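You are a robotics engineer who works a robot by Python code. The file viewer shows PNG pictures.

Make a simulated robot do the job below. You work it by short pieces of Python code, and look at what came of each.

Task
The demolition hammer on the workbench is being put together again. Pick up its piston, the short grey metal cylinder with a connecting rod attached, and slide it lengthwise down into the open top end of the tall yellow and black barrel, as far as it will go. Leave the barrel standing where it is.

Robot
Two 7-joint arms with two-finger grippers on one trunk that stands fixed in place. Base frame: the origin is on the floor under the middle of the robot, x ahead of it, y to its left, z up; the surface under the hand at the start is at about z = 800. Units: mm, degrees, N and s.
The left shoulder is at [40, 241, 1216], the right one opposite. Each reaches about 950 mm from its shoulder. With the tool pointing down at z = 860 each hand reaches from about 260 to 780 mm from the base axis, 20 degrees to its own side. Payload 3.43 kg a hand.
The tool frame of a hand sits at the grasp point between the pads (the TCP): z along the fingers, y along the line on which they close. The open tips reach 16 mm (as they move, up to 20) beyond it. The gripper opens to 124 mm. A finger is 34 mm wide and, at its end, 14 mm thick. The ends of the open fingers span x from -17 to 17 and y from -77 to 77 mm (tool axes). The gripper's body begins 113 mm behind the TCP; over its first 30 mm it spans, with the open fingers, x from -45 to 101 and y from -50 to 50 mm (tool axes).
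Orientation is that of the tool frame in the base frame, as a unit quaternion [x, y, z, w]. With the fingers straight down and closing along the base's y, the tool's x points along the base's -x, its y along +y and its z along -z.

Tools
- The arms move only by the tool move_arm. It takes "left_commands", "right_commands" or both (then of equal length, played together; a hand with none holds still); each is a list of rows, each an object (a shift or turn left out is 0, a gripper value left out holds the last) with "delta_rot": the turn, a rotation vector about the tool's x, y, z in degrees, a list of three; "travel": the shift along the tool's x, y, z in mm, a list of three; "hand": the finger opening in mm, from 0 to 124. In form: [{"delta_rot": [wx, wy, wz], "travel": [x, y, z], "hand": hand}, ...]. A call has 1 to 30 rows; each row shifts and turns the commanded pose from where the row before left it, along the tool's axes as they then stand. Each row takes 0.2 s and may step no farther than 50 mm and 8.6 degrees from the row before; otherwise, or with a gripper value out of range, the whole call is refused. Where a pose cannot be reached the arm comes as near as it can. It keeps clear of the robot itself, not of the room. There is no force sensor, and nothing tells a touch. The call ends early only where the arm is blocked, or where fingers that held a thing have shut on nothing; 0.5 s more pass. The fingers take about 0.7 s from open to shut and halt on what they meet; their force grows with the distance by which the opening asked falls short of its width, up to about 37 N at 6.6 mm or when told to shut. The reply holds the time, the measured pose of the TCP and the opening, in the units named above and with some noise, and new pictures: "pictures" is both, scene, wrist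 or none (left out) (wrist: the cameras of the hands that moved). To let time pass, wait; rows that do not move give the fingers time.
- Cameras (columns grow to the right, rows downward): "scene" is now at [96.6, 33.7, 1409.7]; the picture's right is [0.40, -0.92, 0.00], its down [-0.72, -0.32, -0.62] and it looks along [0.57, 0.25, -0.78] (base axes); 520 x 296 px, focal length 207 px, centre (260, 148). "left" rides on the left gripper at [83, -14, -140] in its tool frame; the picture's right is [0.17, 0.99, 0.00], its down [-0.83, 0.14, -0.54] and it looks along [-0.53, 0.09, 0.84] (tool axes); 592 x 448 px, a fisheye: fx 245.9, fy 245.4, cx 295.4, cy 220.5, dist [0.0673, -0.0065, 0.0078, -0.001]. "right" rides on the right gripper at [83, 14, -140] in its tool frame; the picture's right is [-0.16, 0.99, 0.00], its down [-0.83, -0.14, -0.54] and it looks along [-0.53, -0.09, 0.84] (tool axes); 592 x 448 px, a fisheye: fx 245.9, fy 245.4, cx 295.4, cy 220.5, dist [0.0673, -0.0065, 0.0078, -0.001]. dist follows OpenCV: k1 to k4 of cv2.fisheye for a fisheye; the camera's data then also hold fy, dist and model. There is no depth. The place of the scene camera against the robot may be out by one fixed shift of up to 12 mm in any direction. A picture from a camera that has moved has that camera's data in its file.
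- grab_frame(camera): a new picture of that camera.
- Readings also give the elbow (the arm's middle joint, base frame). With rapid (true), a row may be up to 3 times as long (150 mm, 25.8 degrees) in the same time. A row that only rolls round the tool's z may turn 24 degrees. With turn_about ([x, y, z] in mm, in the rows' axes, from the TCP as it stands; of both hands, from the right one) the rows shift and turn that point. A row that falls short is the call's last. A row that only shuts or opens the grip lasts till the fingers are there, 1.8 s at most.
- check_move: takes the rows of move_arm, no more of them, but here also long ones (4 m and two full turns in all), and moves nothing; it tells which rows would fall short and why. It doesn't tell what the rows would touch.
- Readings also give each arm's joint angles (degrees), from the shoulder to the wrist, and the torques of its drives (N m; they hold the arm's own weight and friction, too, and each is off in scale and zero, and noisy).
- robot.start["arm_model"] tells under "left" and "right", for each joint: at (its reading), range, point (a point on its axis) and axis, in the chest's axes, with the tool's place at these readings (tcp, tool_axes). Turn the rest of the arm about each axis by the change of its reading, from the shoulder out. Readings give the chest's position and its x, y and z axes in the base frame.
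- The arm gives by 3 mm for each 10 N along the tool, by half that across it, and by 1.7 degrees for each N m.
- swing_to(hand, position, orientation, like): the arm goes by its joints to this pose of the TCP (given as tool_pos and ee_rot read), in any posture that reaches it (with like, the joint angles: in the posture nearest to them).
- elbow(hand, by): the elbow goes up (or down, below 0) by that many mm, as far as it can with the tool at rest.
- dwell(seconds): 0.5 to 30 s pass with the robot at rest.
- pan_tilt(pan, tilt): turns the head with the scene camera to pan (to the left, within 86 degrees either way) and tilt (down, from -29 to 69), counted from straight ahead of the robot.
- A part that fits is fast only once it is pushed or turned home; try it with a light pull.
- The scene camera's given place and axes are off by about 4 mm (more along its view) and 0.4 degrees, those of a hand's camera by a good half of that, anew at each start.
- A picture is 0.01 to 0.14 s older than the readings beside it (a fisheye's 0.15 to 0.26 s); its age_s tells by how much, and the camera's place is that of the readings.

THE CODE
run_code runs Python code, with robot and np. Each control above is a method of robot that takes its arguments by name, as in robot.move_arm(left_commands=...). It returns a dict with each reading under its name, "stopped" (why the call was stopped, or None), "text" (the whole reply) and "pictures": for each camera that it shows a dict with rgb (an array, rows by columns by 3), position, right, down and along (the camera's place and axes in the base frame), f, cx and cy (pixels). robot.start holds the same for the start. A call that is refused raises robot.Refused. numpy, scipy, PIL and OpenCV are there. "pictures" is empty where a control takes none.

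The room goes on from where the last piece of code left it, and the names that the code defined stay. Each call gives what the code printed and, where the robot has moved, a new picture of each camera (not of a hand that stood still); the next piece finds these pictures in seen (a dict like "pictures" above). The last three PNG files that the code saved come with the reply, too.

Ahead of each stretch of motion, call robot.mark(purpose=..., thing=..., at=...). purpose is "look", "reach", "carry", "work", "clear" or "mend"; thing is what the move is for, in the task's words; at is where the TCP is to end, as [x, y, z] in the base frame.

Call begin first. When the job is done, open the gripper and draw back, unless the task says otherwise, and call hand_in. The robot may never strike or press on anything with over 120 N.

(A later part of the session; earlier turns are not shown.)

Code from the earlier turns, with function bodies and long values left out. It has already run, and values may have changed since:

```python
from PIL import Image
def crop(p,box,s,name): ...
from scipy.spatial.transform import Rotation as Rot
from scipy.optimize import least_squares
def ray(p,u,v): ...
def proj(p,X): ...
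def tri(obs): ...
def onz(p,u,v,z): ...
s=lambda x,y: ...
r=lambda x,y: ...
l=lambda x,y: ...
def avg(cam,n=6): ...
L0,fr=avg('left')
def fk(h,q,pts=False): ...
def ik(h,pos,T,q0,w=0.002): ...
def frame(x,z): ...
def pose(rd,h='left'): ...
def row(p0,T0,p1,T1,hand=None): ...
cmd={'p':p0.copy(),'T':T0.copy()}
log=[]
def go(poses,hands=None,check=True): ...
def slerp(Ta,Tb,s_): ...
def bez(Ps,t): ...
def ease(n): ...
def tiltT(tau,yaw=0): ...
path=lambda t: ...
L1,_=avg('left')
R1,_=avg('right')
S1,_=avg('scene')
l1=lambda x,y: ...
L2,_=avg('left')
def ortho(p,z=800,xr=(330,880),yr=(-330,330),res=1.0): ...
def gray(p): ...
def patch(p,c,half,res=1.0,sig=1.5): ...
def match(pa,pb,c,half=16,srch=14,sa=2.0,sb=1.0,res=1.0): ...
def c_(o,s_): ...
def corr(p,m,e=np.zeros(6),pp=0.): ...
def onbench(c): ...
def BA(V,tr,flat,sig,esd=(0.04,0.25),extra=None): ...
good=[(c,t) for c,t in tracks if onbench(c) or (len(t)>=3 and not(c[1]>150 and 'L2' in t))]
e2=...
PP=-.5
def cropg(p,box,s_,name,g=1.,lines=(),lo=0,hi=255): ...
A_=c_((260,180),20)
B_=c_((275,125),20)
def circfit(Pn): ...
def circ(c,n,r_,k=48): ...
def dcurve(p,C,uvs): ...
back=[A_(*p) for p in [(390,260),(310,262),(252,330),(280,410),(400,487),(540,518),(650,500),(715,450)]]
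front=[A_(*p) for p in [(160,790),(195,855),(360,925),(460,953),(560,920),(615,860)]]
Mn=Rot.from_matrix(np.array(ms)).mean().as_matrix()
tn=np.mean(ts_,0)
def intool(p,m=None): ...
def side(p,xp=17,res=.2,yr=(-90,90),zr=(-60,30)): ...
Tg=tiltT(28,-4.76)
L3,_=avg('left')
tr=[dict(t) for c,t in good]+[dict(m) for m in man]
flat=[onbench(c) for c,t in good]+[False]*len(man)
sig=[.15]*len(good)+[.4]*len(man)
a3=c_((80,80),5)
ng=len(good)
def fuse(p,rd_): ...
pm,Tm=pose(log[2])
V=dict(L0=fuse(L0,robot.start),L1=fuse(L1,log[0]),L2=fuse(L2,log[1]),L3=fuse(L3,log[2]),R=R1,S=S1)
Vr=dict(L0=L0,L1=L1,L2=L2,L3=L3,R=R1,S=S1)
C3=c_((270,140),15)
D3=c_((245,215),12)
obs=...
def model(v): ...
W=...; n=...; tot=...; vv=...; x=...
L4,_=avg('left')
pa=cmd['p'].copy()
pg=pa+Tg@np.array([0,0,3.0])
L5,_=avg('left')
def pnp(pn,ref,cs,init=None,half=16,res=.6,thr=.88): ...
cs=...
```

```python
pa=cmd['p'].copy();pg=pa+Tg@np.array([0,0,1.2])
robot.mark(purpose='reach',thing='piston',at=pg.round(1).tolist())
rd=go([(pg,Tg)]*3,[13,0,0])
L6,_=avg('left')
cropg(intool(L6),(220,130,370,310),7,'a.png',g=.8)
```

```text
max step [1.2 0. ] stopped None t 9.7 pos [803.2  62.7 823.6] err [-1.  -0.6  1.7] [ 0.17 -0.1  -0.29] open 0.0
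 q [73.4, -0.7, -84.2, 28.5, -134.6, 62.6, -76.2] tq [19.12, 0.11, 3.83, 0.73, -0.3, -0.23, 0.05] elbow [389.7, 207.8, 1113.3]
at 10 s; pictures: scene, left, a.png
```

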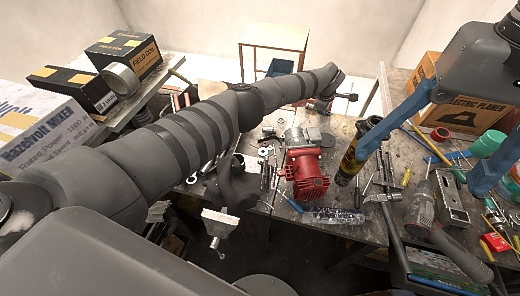

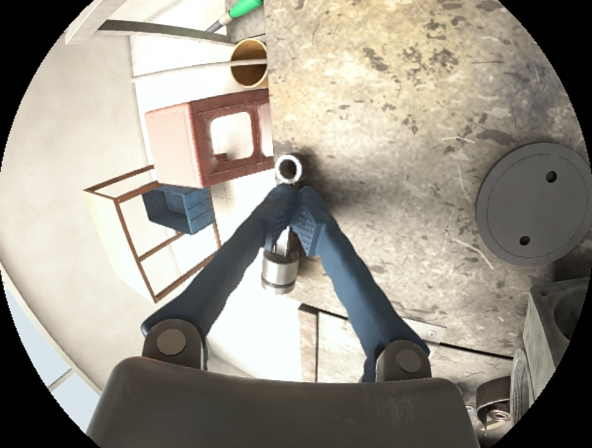

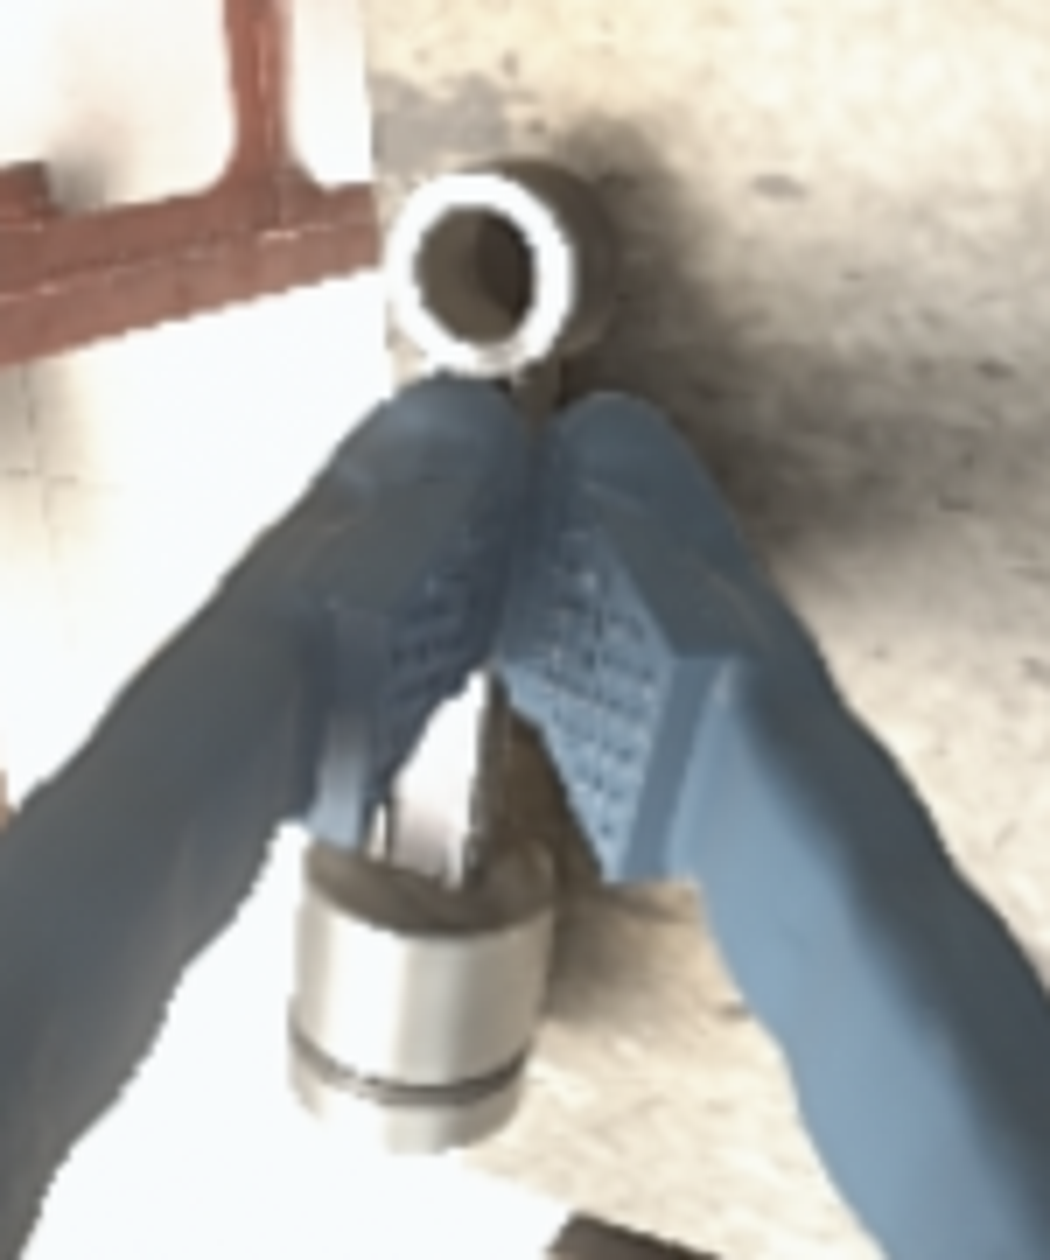

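```python
L6b,_=avg('left');R6,_=avg('right');S6,_=avg('scene')
print(np.abs(L6b['rgbf']-L6['rgbf'])[140:300,250:320].mean())
w6,k=pnp(L6b,W['L3'],cs);print(k,w6['position'],corr(L6b,x[:6])['position'])
cropg(w6,(265,145,325,205),17,'a.png',g=.8)
cropg(w6,(250,220,320,300),14,'b.png',g=.8)
cropg(corr(R6,x[6:12],pp=PP),(345,260,405,305),16,'c.png',g=.8)
```

```text
1.7336656746031744
46 [743.42548614 -19.29628173 952.00626881] [742.10476316 -18.64071704 954.42264425]
at 10 s; pictures: a.png, b.png, c.png
```

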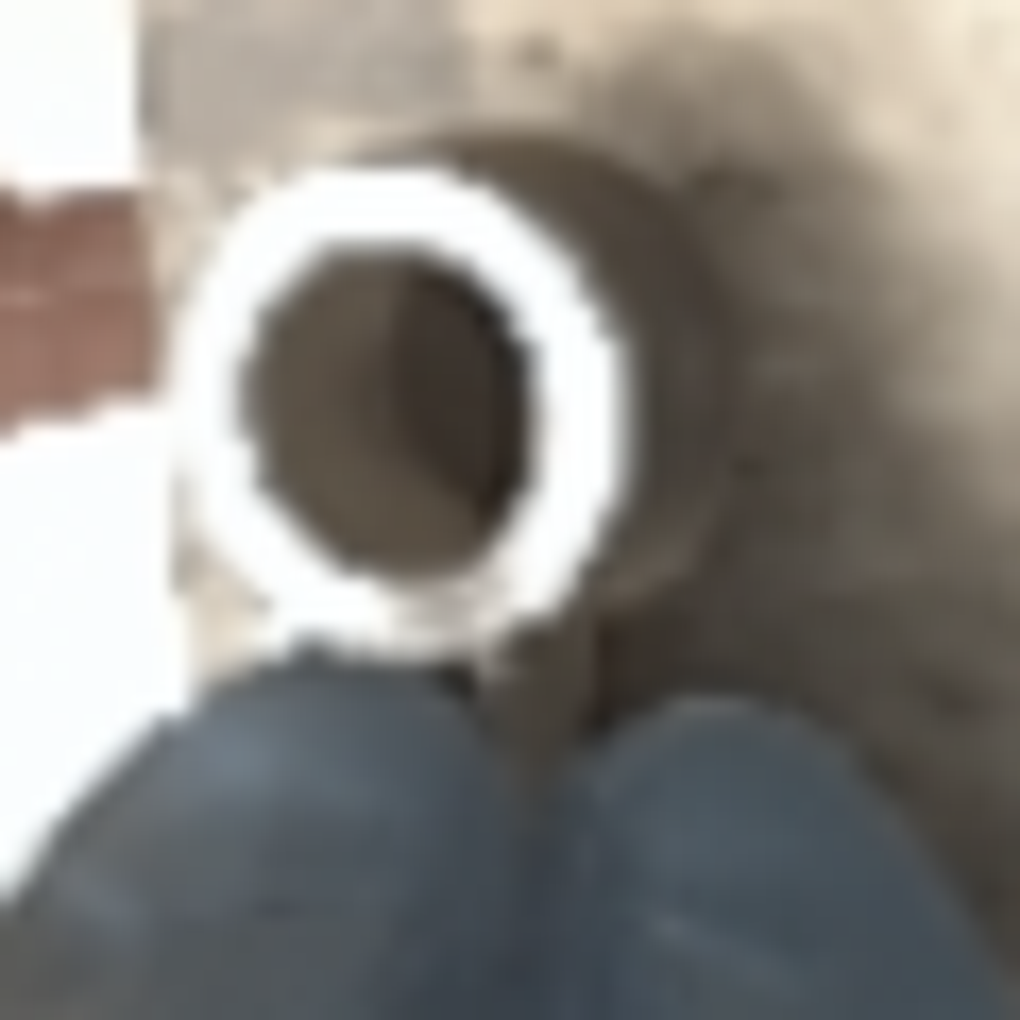

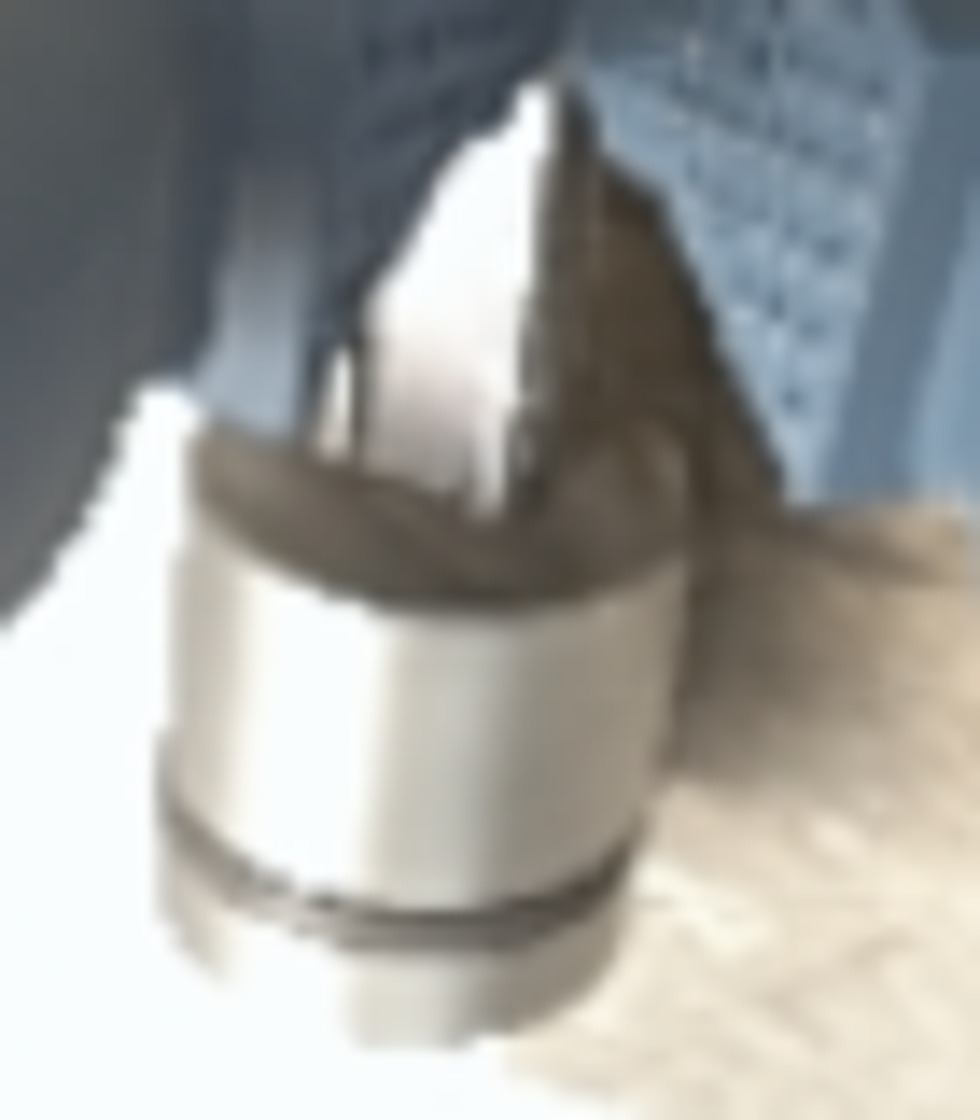

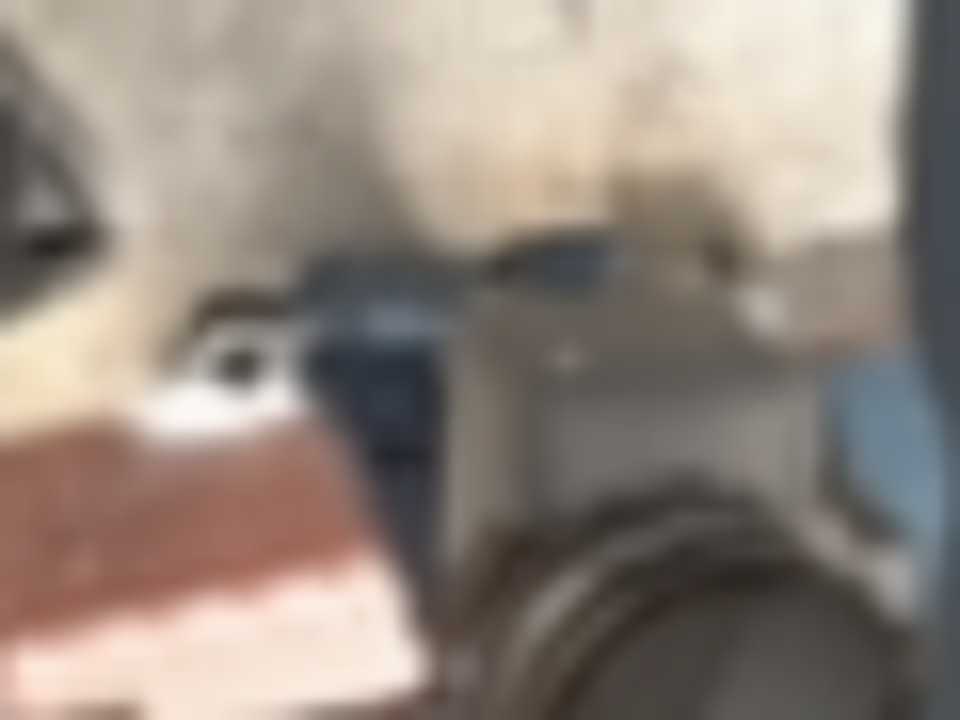

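```python
E6=c_((265,145),17);F6=c_((250,220),14)
o6=dict(eo=[E6(*p) for p in [(400,165),(500,195),(580,280),(630,410),(605,540),(530,628),(420,662),(270,615),(195,510),(172,380),(220,240),(310,178)]],
 ei=[E6(*p) for p in [(370,241),(290,275),(240,380),(270,490),(360,578),(440,585),(505,525),(538,410),(505,300),(445,255)]],
 el=[E6(*p) for p in [(510,128),(620,160),(700,250),(738,380),(715,520)]],eli=[E6(*p) for p in [(405,275),(388,370),(420,460),(480,510)]],
 back=[F6(*p) for p in [(190,465),(225,530),(300,582),(400,612),(500,615),(600,595),(680,540)]],
 front=[F6(*p) for p in [(158,890),(180,945),(225,988),(360,1045),(450,1047),(560,1015),(620,950)]])
def fitpose(w,o,v0):
    f=lambda v:np.concatenate([dcurve(w,model(np.r_[v,vv[6:]])[nm],uv) for nm,uv in o.items()])
    s_=least_squares(f,v0);print(s_.x.round(2),'res',s_.fun.std().round(2),'sd',(np.sqrt(np.diag(np.linalg.inv(s_.jac.T@s_.jac)))*.3).round(2));return s_.x
v6=fitpose(w6,o6,vv[:6]+[8,0,-8,0,5,0])
n6=Rot.from_euler('ZXY',v6[3:6],degrees=True).as_matrix()[:,1]
w=w6;A2=np.c_[w['right'],w['down'],w['along']]
for s__ in (0,11,28,45,69.7,100.5): print(s__,(v6[:3]+s__*n6).round(1),'tool',tot(v6[:3]+s__*n6).round(1),' before',(vv[:3]+s__*n).round(1))
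print('edge',[onz(w6,*p,799.76) for p in [E6(135,20),E6(172,560),(266,40)]],[onz(W['L2'],*p,799.76) for p in [B_(130,100),B_(130,900),A_(422,1080),e2(410,925)]])
Image.fromarray(side(intool(L6b),15,.1,(-50,50),(-70,40))).save('b.png')
im=ortho(W['L2'],799.76,(740,870),(-20,220),.2).astype(np.uint8);Image.fromarray(im).save('a.png')
```

```text
[818.09  35.17 806.47   1.18   6.79   1.09] res 0.29 sd [0.24 0.19 0.46 0.16 0.28 0.53]
0 [818.1  35.2 806.5] tool [25.4 -6.4 20.9]  before [805.8  34.9 815. ]
11 [817.9  46.1 807.8] tool [14.5 -6.  19.3]  before [806.7  45.9 815. ]
28 [817.5  63.  809.8] tool [-2.3 -5.4 16.7]  before [808.1  62.8 815. ]
45 [817.2  79.8 811.8] tool [-19.   -4.7  14.1]  before [809.6  79.7 815.1]
69.7 [816.7 104.4 814.7] tool [-43.4  -3.8  10.4]  before [811.7 104.3 815.1]
100.5 [816.  134.9 818.4] tool [-73.9  -2.6   5.8]  before [814.3 135.  815.2]
edge [array([838.9,  24.4, 799.8]), array([835.4,  48.7, 799.8]), array([850.1, -50.7, 799.8])] [array([837.9,  30.3, 799.8]), array([830.3,  77.8, 799.8]), array([817.1, 167.1, 799.8]), array([816.5, 169.6, 799.8])]
at 10 s; pictures: b.png, a.png
```

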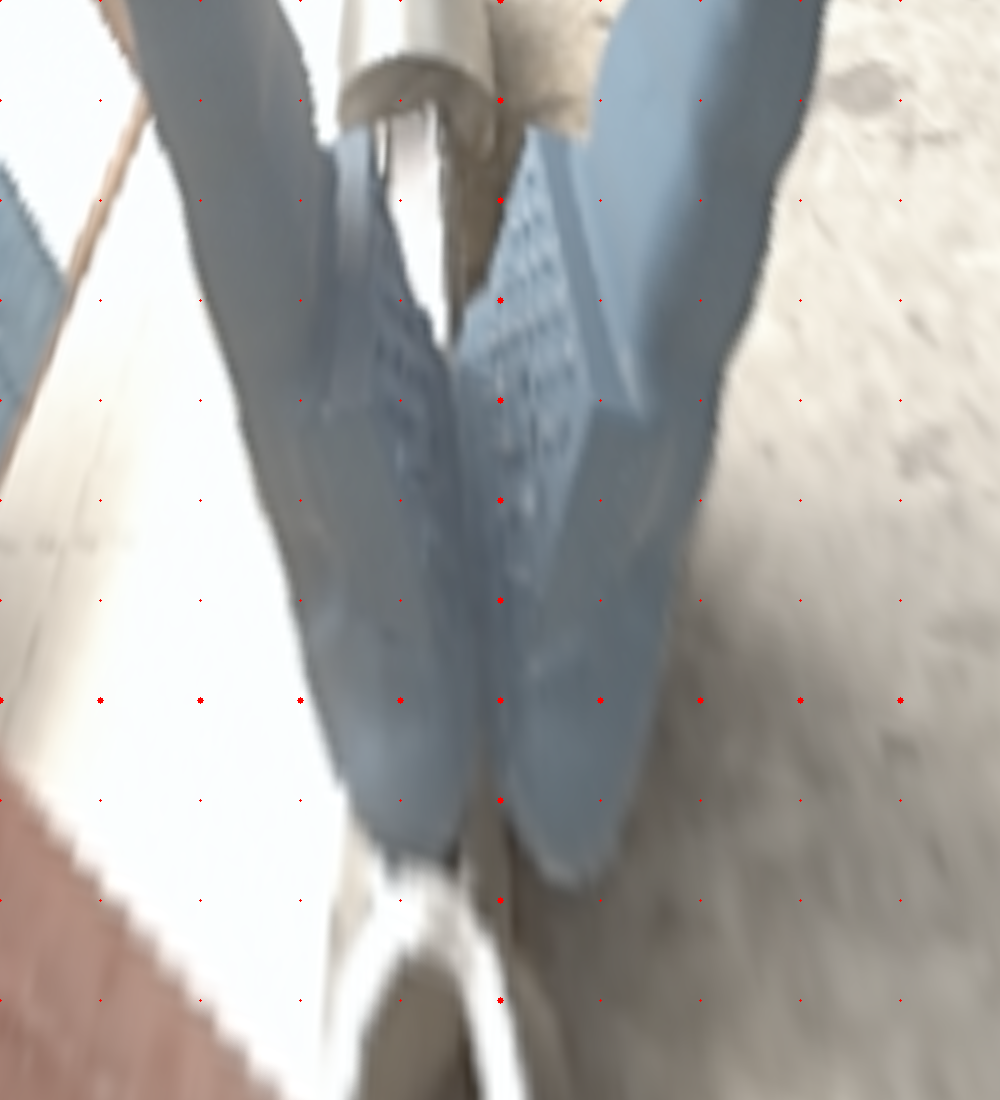

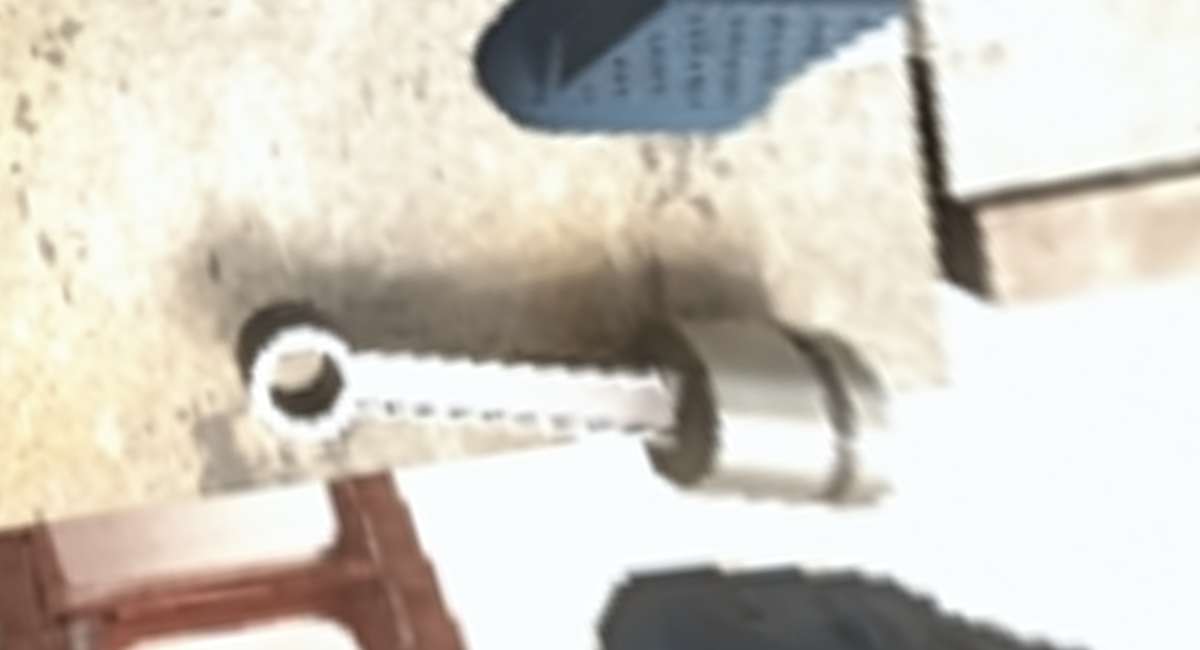

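```python
pa=cmd['p'].copy();pb=pa+[-5,0,-0.6]
robot.mark(purpose='mend',thing='piston',at=pb.round(1).tolist())
rd=go([(pa+[-5*t,0,-0.6],Tg) for t in (.2,.5,.8,1)])
L7,_=avg('left')
w7,k=pnp(L7,W['L3'],cs);print(k,w7['position']-w6['position'])
ln=list(model(np.r_[v6,vv[6:]]).values())
cropg(w7,(265,145,325,205),17,'a.png',g=.8,lines=ln)
cropg(w7,(250,220,320,300),14,'b.png',g=.8,lines=ln)
```

```text
max step [1.5 0. ] stopped None t 11.0 pos [799.8  63.3 824.5] err [0.6 0.  3.2] [ 0.14 -0.43 -0.21] open 0.0
 q [73.3, 1.2, -85.0, 32.7, -135.8, 63.2, -73.7] tq [17.43, 0.36, 3.45, 1.06, -0.07, 0.34, 0.22] elbow [391.3, 216.2, 1112.3]
46 [-3.5911352   0.38641287 -0.08204664]
at 11 s; pictures: scene, left, a.png, b.png
```

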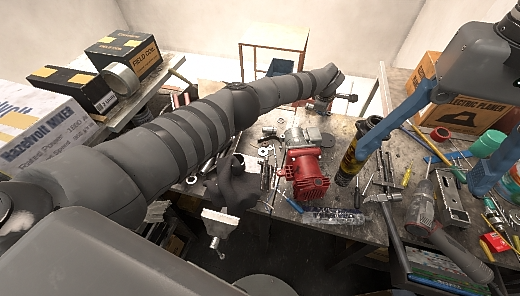

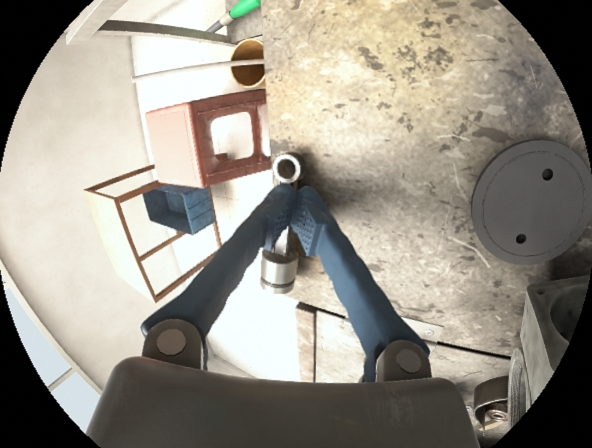

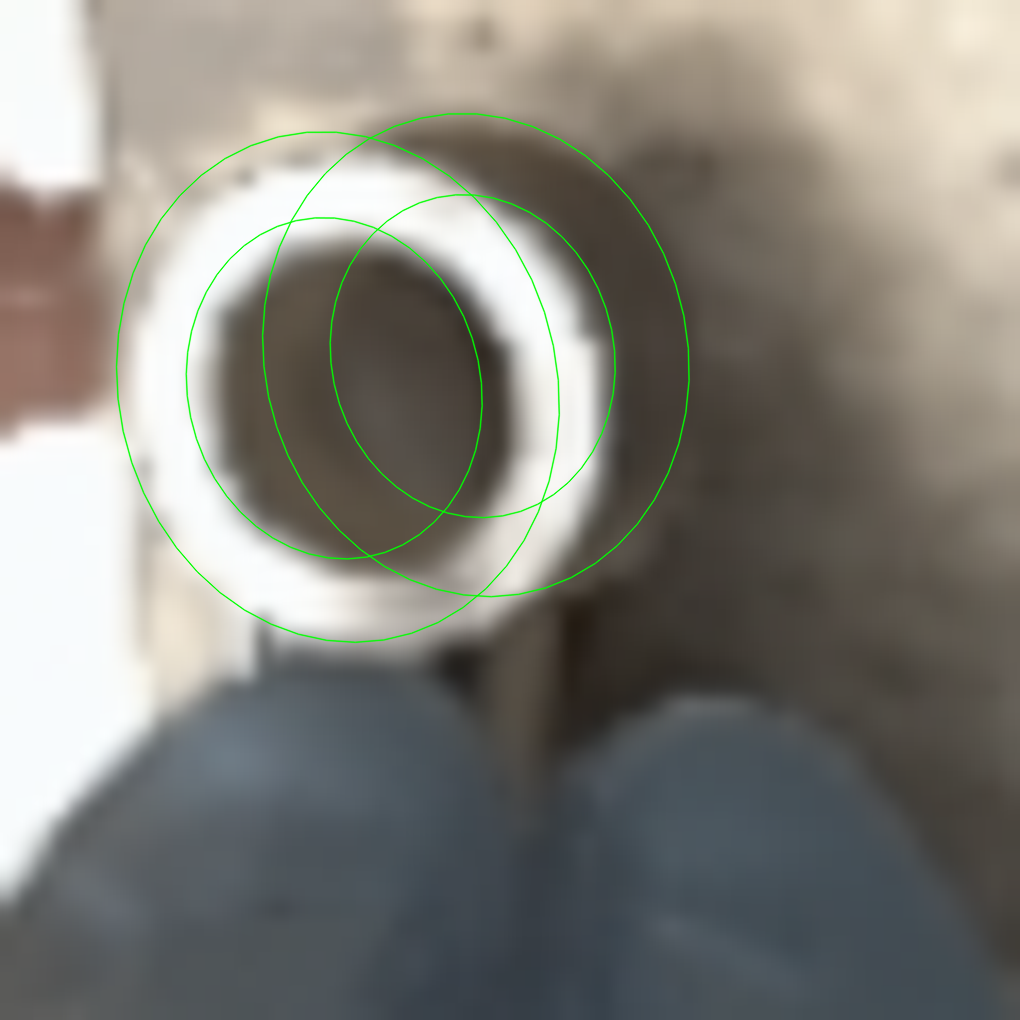

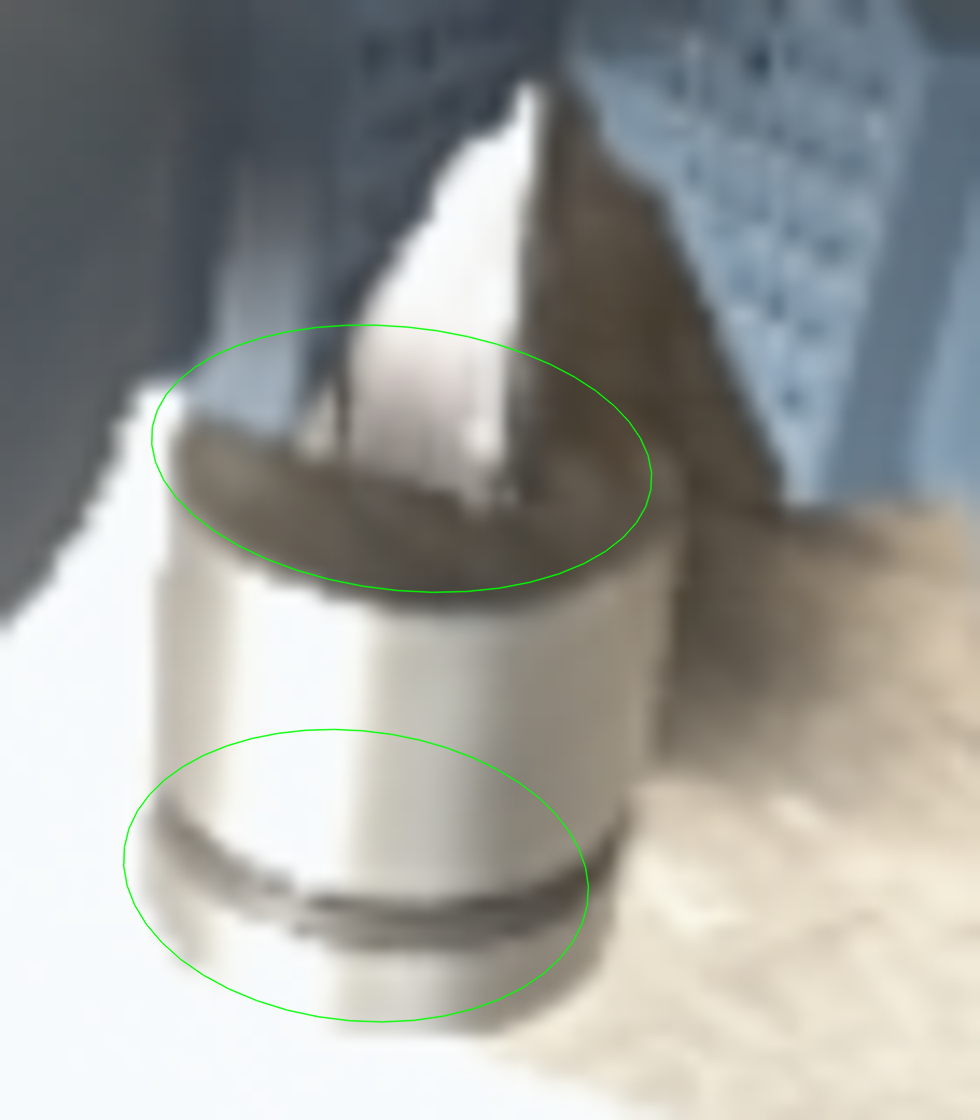

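```python
pa=cmd['p'].copy();pb=pa+[-2.5,0,12]
robot.mark(purpose='mend',thing='piston',at=pb.round(1).tolist())
rd=go([(pa+(pb-pa)*t,Tg) for t in np.linspace(0,1,12)[1:]])
L8,_=avg('left')
w8,k=pnp(L8,W['L3'],cs);print(k,w8['position']-w6['position'])
cropg(w8,(265,140,325,200),17,'a.png',g=.8,lines=ln)
cropg(w8,(250,215,320,295),14,'b.png',g=.8,lines=ln)
```

```text
max step [1.1 0. ] stopped None t 13.4 pos [796.6  64.4 833.7] err [-0.1  1.1  0.4] [ 0.21 -0.02 -0.12] open 0.0
 q [74.2, 3.0, -85.6, 36.3, -136.2, 65.2, -72.4] tq [22.02, -0.63, 5.6, 1.64, -0.41, -0.26, 0.13] elbow [394.2, 227.2, 1117.6]
43 [-5.86628649  1.48785307  8.58714868]
at 13 s; pictures: scene, left, a.png, b.png
```

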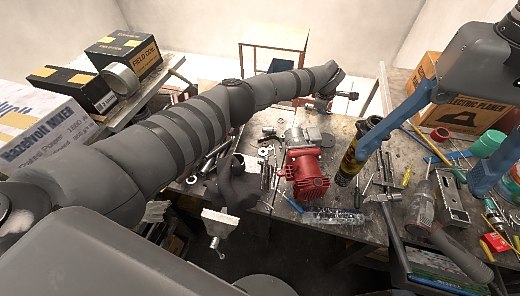

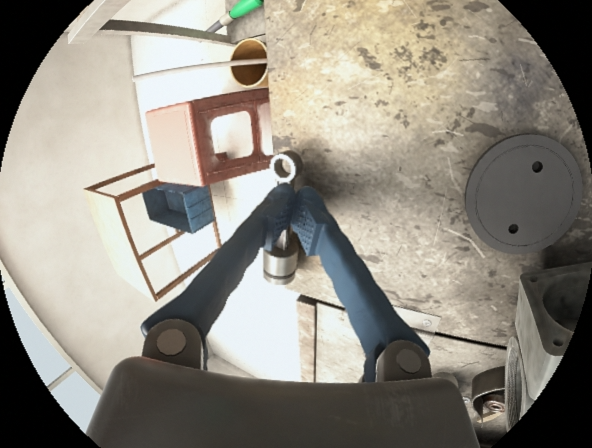

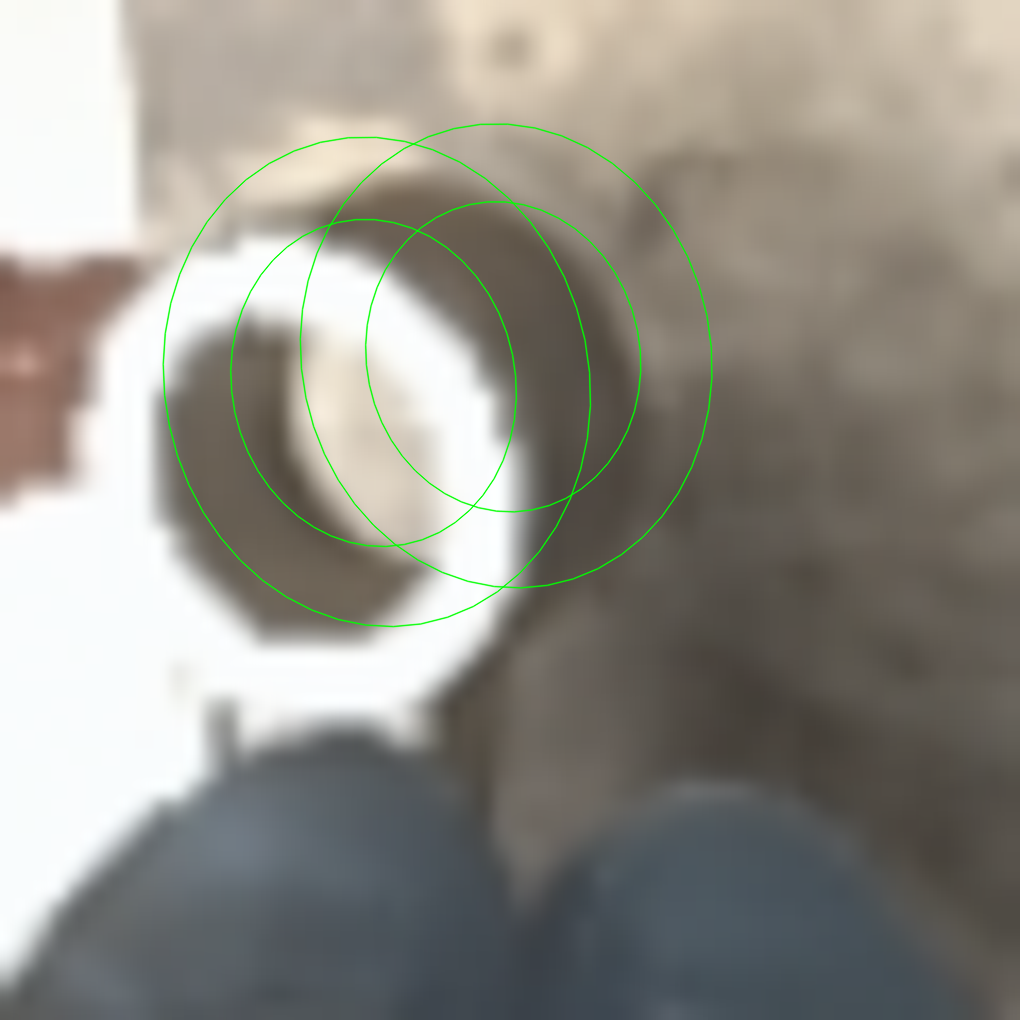

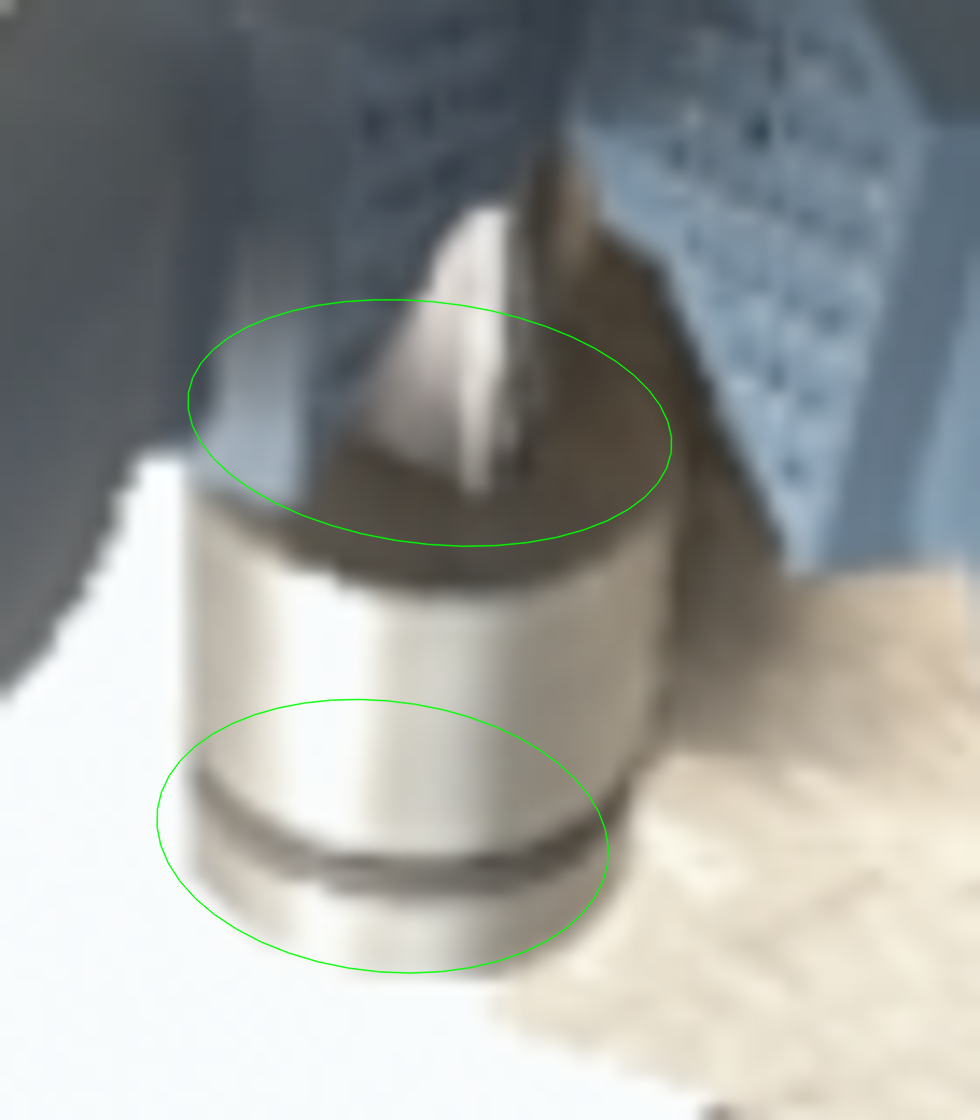

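```python
E8=c_((265,140),17);F8=c_((250,215),14)
o8=dict(eo=[E8(*p) for p in [(265,232),(370,260),(470,350),(522,480),(505,620),(440,700),(72,450),(100,335),(160,265)]],
 ei=[E8(*p) for p in [(260,318),(185,345),(153,430),(170,540),(250,632),(320,645),(385,625),(435,560),(437,450),(380,360)]],
 el=[E8(*p) for p in [(410,180),(520,215),(605,310),(645,440),(625,550)]],eli=[E8(*p) for p in [(305,340),(287,420),(325,510),(410,568)]],
 back=[F8(*p) for p in [(215,505),(290,562),(400,594),(500,594),(600,562),(675,490)]],
 front=[F8(*p) for p in [(190,860),(235,925),(300,960),(420,980),(510,975),(590,925),(630,860)]])
v8=fitpose(w8,o8,v6+[0,0,8,0,-6,0])
n8=Rot.from_euler('ZXY',v8[3:6],degrees=True).as_matrix()[:,1]
w=w8;A2=np.c_[w['right'],w['down'],w['along']]
for s__ in (-10.3,0,11,28,45,69.7,100.5): print(s__,(v8[:3]+s__*n8).round(1),'tool',tot(v8[:3]+s__*n8).round(1))
mid=v8[:3]+45.1*n8
qn=np.array(log[-1]['left_joint angles'])
for tau in (26,28,30,32,34):
    t=np.radians(tau);T=Rot.from_euler('z',v8[3],degrees=True).as_matrix()@frame([1,0,0],[np.sin(t),0,-np.cos(t)])
    pp=mid-7*T[:,2]
    c=robot.check_move(left_commands=[row(cmd['p'],cmd['T'],pp,T)])
    print(tau,pp.round(1),ik('left',pp,T,qn)[0].round(0),c['text'][:150])
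```

```text
[816.89  36.5  814.8    0.63   0.23  -0.83] res 0.19 sd [0.3  0.22 0.54 0.17 0.28 0.53]
-10.3 [817.   26.2 814.8] tool [ 35.4 -11.4  23.8]
0 [816.9  36.5 814.8] tool [ 25.2 -10.5  23.3]
11 [816.8  47.5 814.8] tool [14.2 -9.6 22.8]
28 [816.6  64.5 814.9] tool [-2.7 -8.2 22.1]
45 [816.4  81.5 815. ] tool [-19.6  -6.8  21.3]
69.7 [816.1 106.2 815.1] tool [-44.2  -4.7  20.2]
100.5 [815.8 137.  815.2] tool [-74.9  -2.1  18.8]
26 [813.3  81.6 821.3] [  73.   -9.  -69.   10. -143.   62.    7.] left hand would fall short: row 1 (row 1: the arm is stretched; short by 4.0 mm and 12.0 degrees; no clear posture reaches the last pose from here; it
28 [813.1  81.6 821.2] [  73.   -6.  -76.   15. -139.   61.   11.] every row is in reach
30 [812.9  81.6 821. ] [  71.   -1.  -73.   26. -147.   63.   17.] every row is in reach
32 [812.7  81.6 820.9] [  69.    1.  -71.   32. -153.   64.   20.] every row is in reach
34 [812.5  81.6 820.8] [  67.    2.  -69.   36. -158.   64.   23.] every row is in reach
at 13 s; pictures: scene
```

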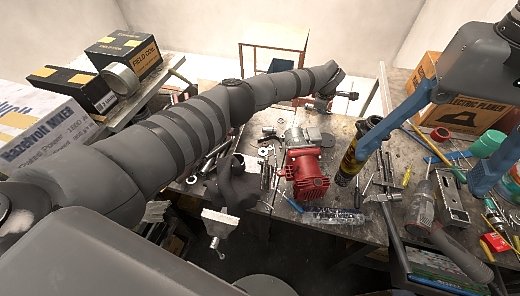

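```python
t=np.radians(30);Te=Rot.from_euler('z',v8[3],degrees=True).as_matrix()@frame([1,0,0],[np.sin(t),0,-np.cos(t)])
pe=mid-Te@np.array([-5,0,3.])
pa,Ta=cmd['p'].copy(),cmd['T'].copy();pb=pe-30*Te[:,2]
Bz=[pa,pa-65*Ta[:,2],pe-90*Te[:,2],pb]
N=17;us=np.arange(1,N+1)/N
fs=np.interp(us,[0,.06,.15,.8,.92,1],[0,.01,.1,.94,1,1])
hs=np.clip((fs-.15)/.8,0,1)*124
ps=[(bez(Bz,u),slerp(Ta,Te,f_)) for u,f_ in zip(us,fs)]
for (p_,T_),h in zip(ps,hs):
    cn=np.array([[a,b*(h/2+15),17] for a in(-17,17) for b in(-1,1)])@T_.T+p_
    print(p_.round(0),round(h),cn[:,2].min().round(0),end=' | ')
robot.mark(purpose='mend',thing='piston',at=pe.round(1).tolist())
rd=go(ps,hs)
L9,_=avg('left');R9,_=avg('right');S9,_=avg('scene')
ln=list(model(np.r_[v8,vv[6:]]).values())
w9=corr(L9,x[:6],pp=PP)
cropg(w9,(165,110,425,270),5,'a.png',g=.9,lines=ln)
```

```text
[792.  64. 843.] 0 821.0 | [788.  65. 851.] 0 829.0 | [784.  66. 859.] 0 835.0 | [781.  67. 865.] 9 839.0 | [779.  68. 871.] 21 841.0 | [778.  70. 875.] 33 843.0 | [777.  71. 878.] 45 844.0 | [778.  72. 880.] 56 845.0 | [778.  74. 881.] 68 845.0 | [780.  75. 881.] 80 845.0 | [781.  77. 879.] 92 845.0 | [784.  78. 877.] 104 845.0 | [787.  79. 873.] 115 844.0 | [790.  80. 868.] 124 842.0 | [795.  81. 862.] 124 838.0 | [799.  81. 855.] 124 831.0 | [804.  81. 846.] 124 823.0 | max step [10.8  7.2] stopped None t 17.4 pos [803.3  82.1 848.2] err [-0.9  0.6  2.1] [ 0.21  0.09 -0.09] open 123.9
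 q [73.7, 4.7, -81.9, 39.2, -144.0, 68.2, 23.1] tq [21.26, -1.13, 6.02, 1.78, -0.5, -0.42, 0.12] elbow [397.1, 240.2, 1118.7]
at 17 s; pictures: scene, left, a.png
```

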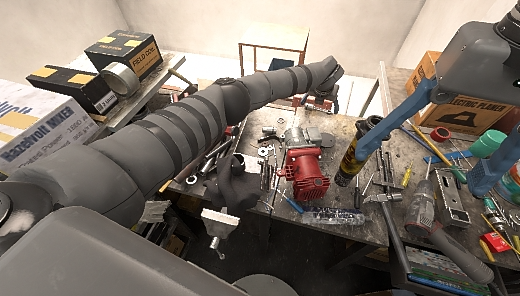

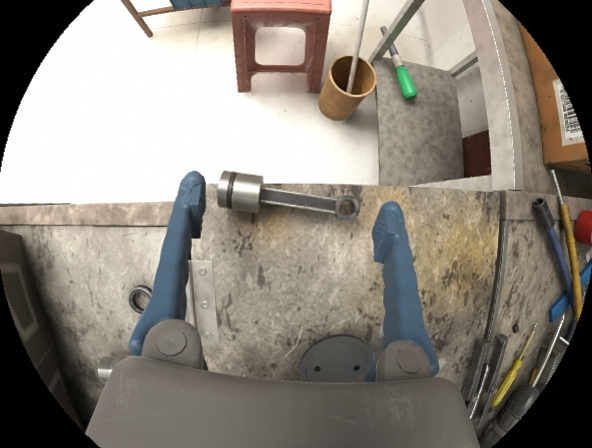

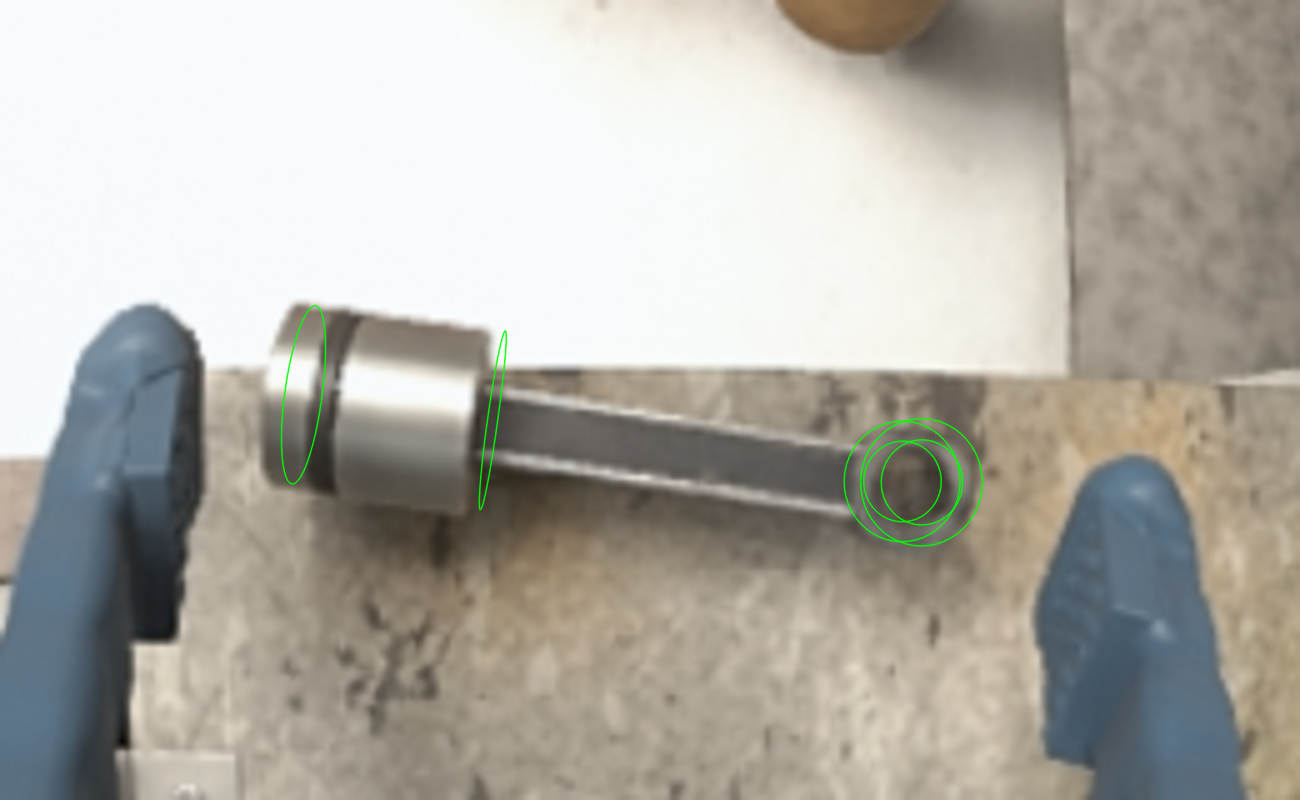

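```python
def benchpts(step=16):
    out=[]
    for xx in range(600,850,step):
        for yy in range(-140,140,step):
            if xx>828-0.15*yy: continue
            if np.hypot(xx-668,yy-15)<52 or (yy>-5 and xx<680) or (yy>10 and xx>790) or (yy>115 and xx<765): continue
            out.append(np.array([xx,yy,799.76]))
    return out
w9p,k=pnp(L9,W['L2'],benchpts());print(k,w9p['position'],w9['position'])
Wn=dict(L9=w9p,L8=w8,L6=w6)
cnt={k:0 for k in Wn}
for t,fl in zip(tr,flat):
    if fl and 'L2' in t:
        c=onz(W['L2'],*t['L2'],799.76)
        for k,w_ in Wn.items():
            if k!='L9' and c[0]>755 and c[1]>0: continue
            m=match(W['L2'],w_,c,half=16,srch=6,sa=1,sb=1.4,res=.6)
            if m and m[0]>.88: t[k]=m[2];cnt[k]+=1
print(cnt,[r_['t'] for r_ in log])
V.update(L6=fuse(L6b,log[5]),L8=fuse(L8,log[7]),L9=fuse(L9,log[8]))
x_old=x.copy()
x,W,X=BA(V,tr,flat,sig,esd=(.12,.5))
it=intool(L6b);print(it['position'])
for uv in (F6(568,60),E6(538,815)):
    o,d=ray(it,*uv);print('meet',(o+d*(5.6-o[2])/d[2]).round(2))
cropg(W['L9'],(205,160,295,220),14,'a.png',g=.8)
cropg(W['L9'],(315,180,375,230),18,'b.png',g=1,lo=50,hi=220)
```

```text
47 [ 809.09103059   91.81551001 1011.24775752] [ 807.4201029    94.18783488 1013.01899177]
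{'L9': 30, 'L8': 64, 'L6': 64} [2.3, 5.1, 6.9, 8.0, 8.7, 9.7, 11.0, 13.4, 17.4]
cost 328.8768070094441 857 bench 801.7151552913994 1.3524705375125492
L [-0.08 -0.13 -0.02  2.04 -0.77 -1.16] [0.07 0.07 0.1  0.47 0.76 1.13]
R [-0.19 -0.09 -0.06  1.74  0.14  1.94] [0.12 0.12 0.13 1.   1.11 1.23]
S [-0.13 -0.39 -0.1   2.39 -0.44  5.74] [0.14 0.14 0.15 1.33 1.48 1.41]
L0 [-0.02 -0.04 -0.06  0.21  0.3   0.09] n 64 med res 0.12
L1 [ 0.13  0.19  0.01  0.32 -0.83 -0.06] n 100 med res 0.07
L2 [-0.07 -0.05  0.36  0.12  1.5  -1.16] n 94 med res 0.04
L3 [-0.01  0.08 -0.04 -0.38  1.15 -1.27] n 76 med res 0.06
R [-0.07 -0.03 -0.02  0.11  0.01  0.12] n 46 med res 0.1
S [-0.01 -0.04 -0.01  0.01 -0.    0.03] n 53 med res 0.08
L6 [-0.03  0.   -0.1  -0.05 -0.58  0.21] n 64 med res 0.04
L8 [ 0.02 -0.11 -0.06 -0.37 -1.51  1.88] n 64 med res 0.03
L9 [-0.05 -0.12 -0.12  0.27 -0.08  0.25] n 30 med res 0.04
[  84.12074892  -12.88841474 -140.20333428]
meet [-12.01  -0.51   5.6 ]
meet [13.21 -0.42  5.6 ]
at 17 s; pictures: a.png, b.png
```

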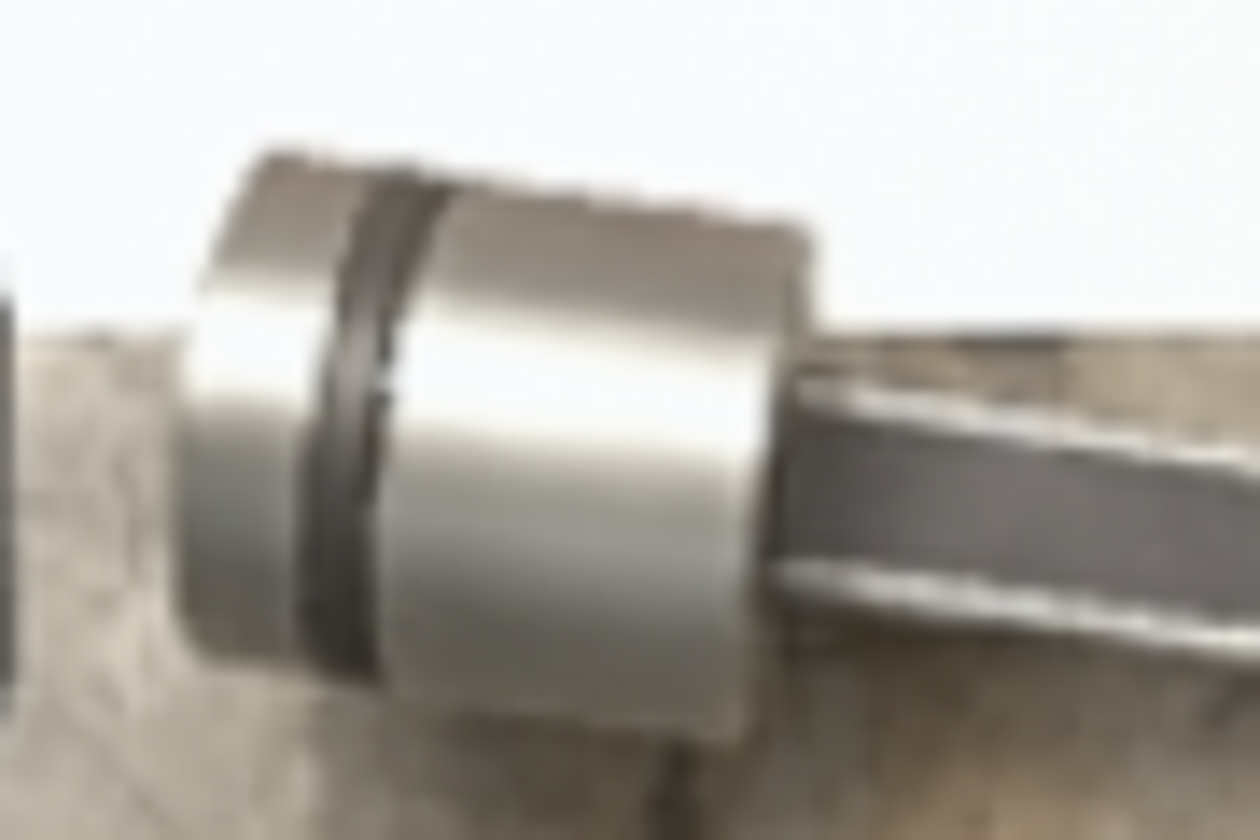

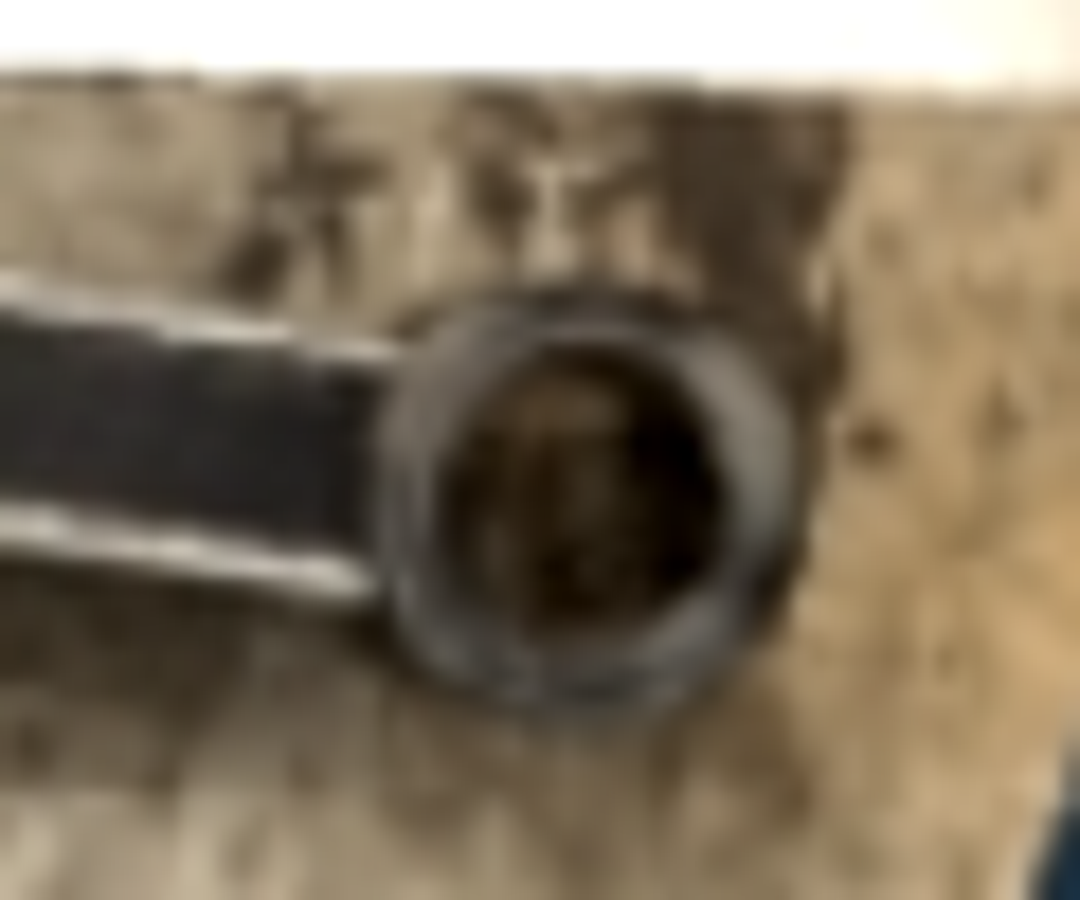

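```python
G9=c_((205,160),14);H9=c_((315,180),18)
o9=dict(front=[G9(*p) for p in [(275,148),(235,205),(203,290),(178,400),(170,500),(175,600),(200,655)]],
 back=[G9(*p) for p in [(803,222),(785,300),(765,420),(748,560),(738,690),(738,735)]],
 eo=[H9(*p) for p in [(590,300),(730,335),(805,460),(790,600),(700,700),(580,728),(450,690),(378,570),(380,440),(450,335)]],
 ei=[H9(*p) for p in [(580,348),(680,385),(728,490),(700,590),(580,650),(480,620),(438,520),(470,410)]])
f=lambda v:np.concatenate([dcurve(W[k],model(np.r_[v[:6],v[12:]])[nm],uv) for k,o in (('L8',o8),('L9',o9)) for nm,uv in o.items()]+[dcurve(W[k],model(v[6:])[nm],uv) for k in obs for nm,uv in obs[k].items()])
s_=least_squares(f,np.r_[v8,vv]);print(s_.x.round(2),s_.fun.std());v9=s_.x[:6];vv=s_.x[6:]
n9=Rot.from_euler('ZXY',v9[3:6],degrees=True).as_matrix()[:,1]
def totool(w,Xw):
    it=intool(w);return np.c_[it['right'],it['down'],it['along']]@np.c_[w['right'],w['down'],w['along']].T@(Xw-w['position'])+it['position']
for s__ in (-vv[9],45,vv[7]+vv[8]): print(s__,(v9[:3]+s__*n9).round(1),totool(W['L9'],v9[:3]+s__*n9).round(1))
Image.fromarray(side(intool(L9),12.5,.14,(-90,90),(-60,40))).save('a.png')
```

```text
[814.45  38.08 816.54   0.19  -0.33  -1.73 803.53  36.49 816.59  -5.13  -0.37   0.17  14.52  69.81  31.11  10.2    6.82   5.7 ] 0.3050612596932213
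-10.204268432140145 [814.5  27.9 816.6] [-6.2 54.  32.4]
45 [814.3  83.1 816.3] [-6.2 -1.2 33.1]
100.92249025808692 [814.1 139.  816. ] [ -6.3 -57.1  33.9]
at 17 s; pictures: a.png
```

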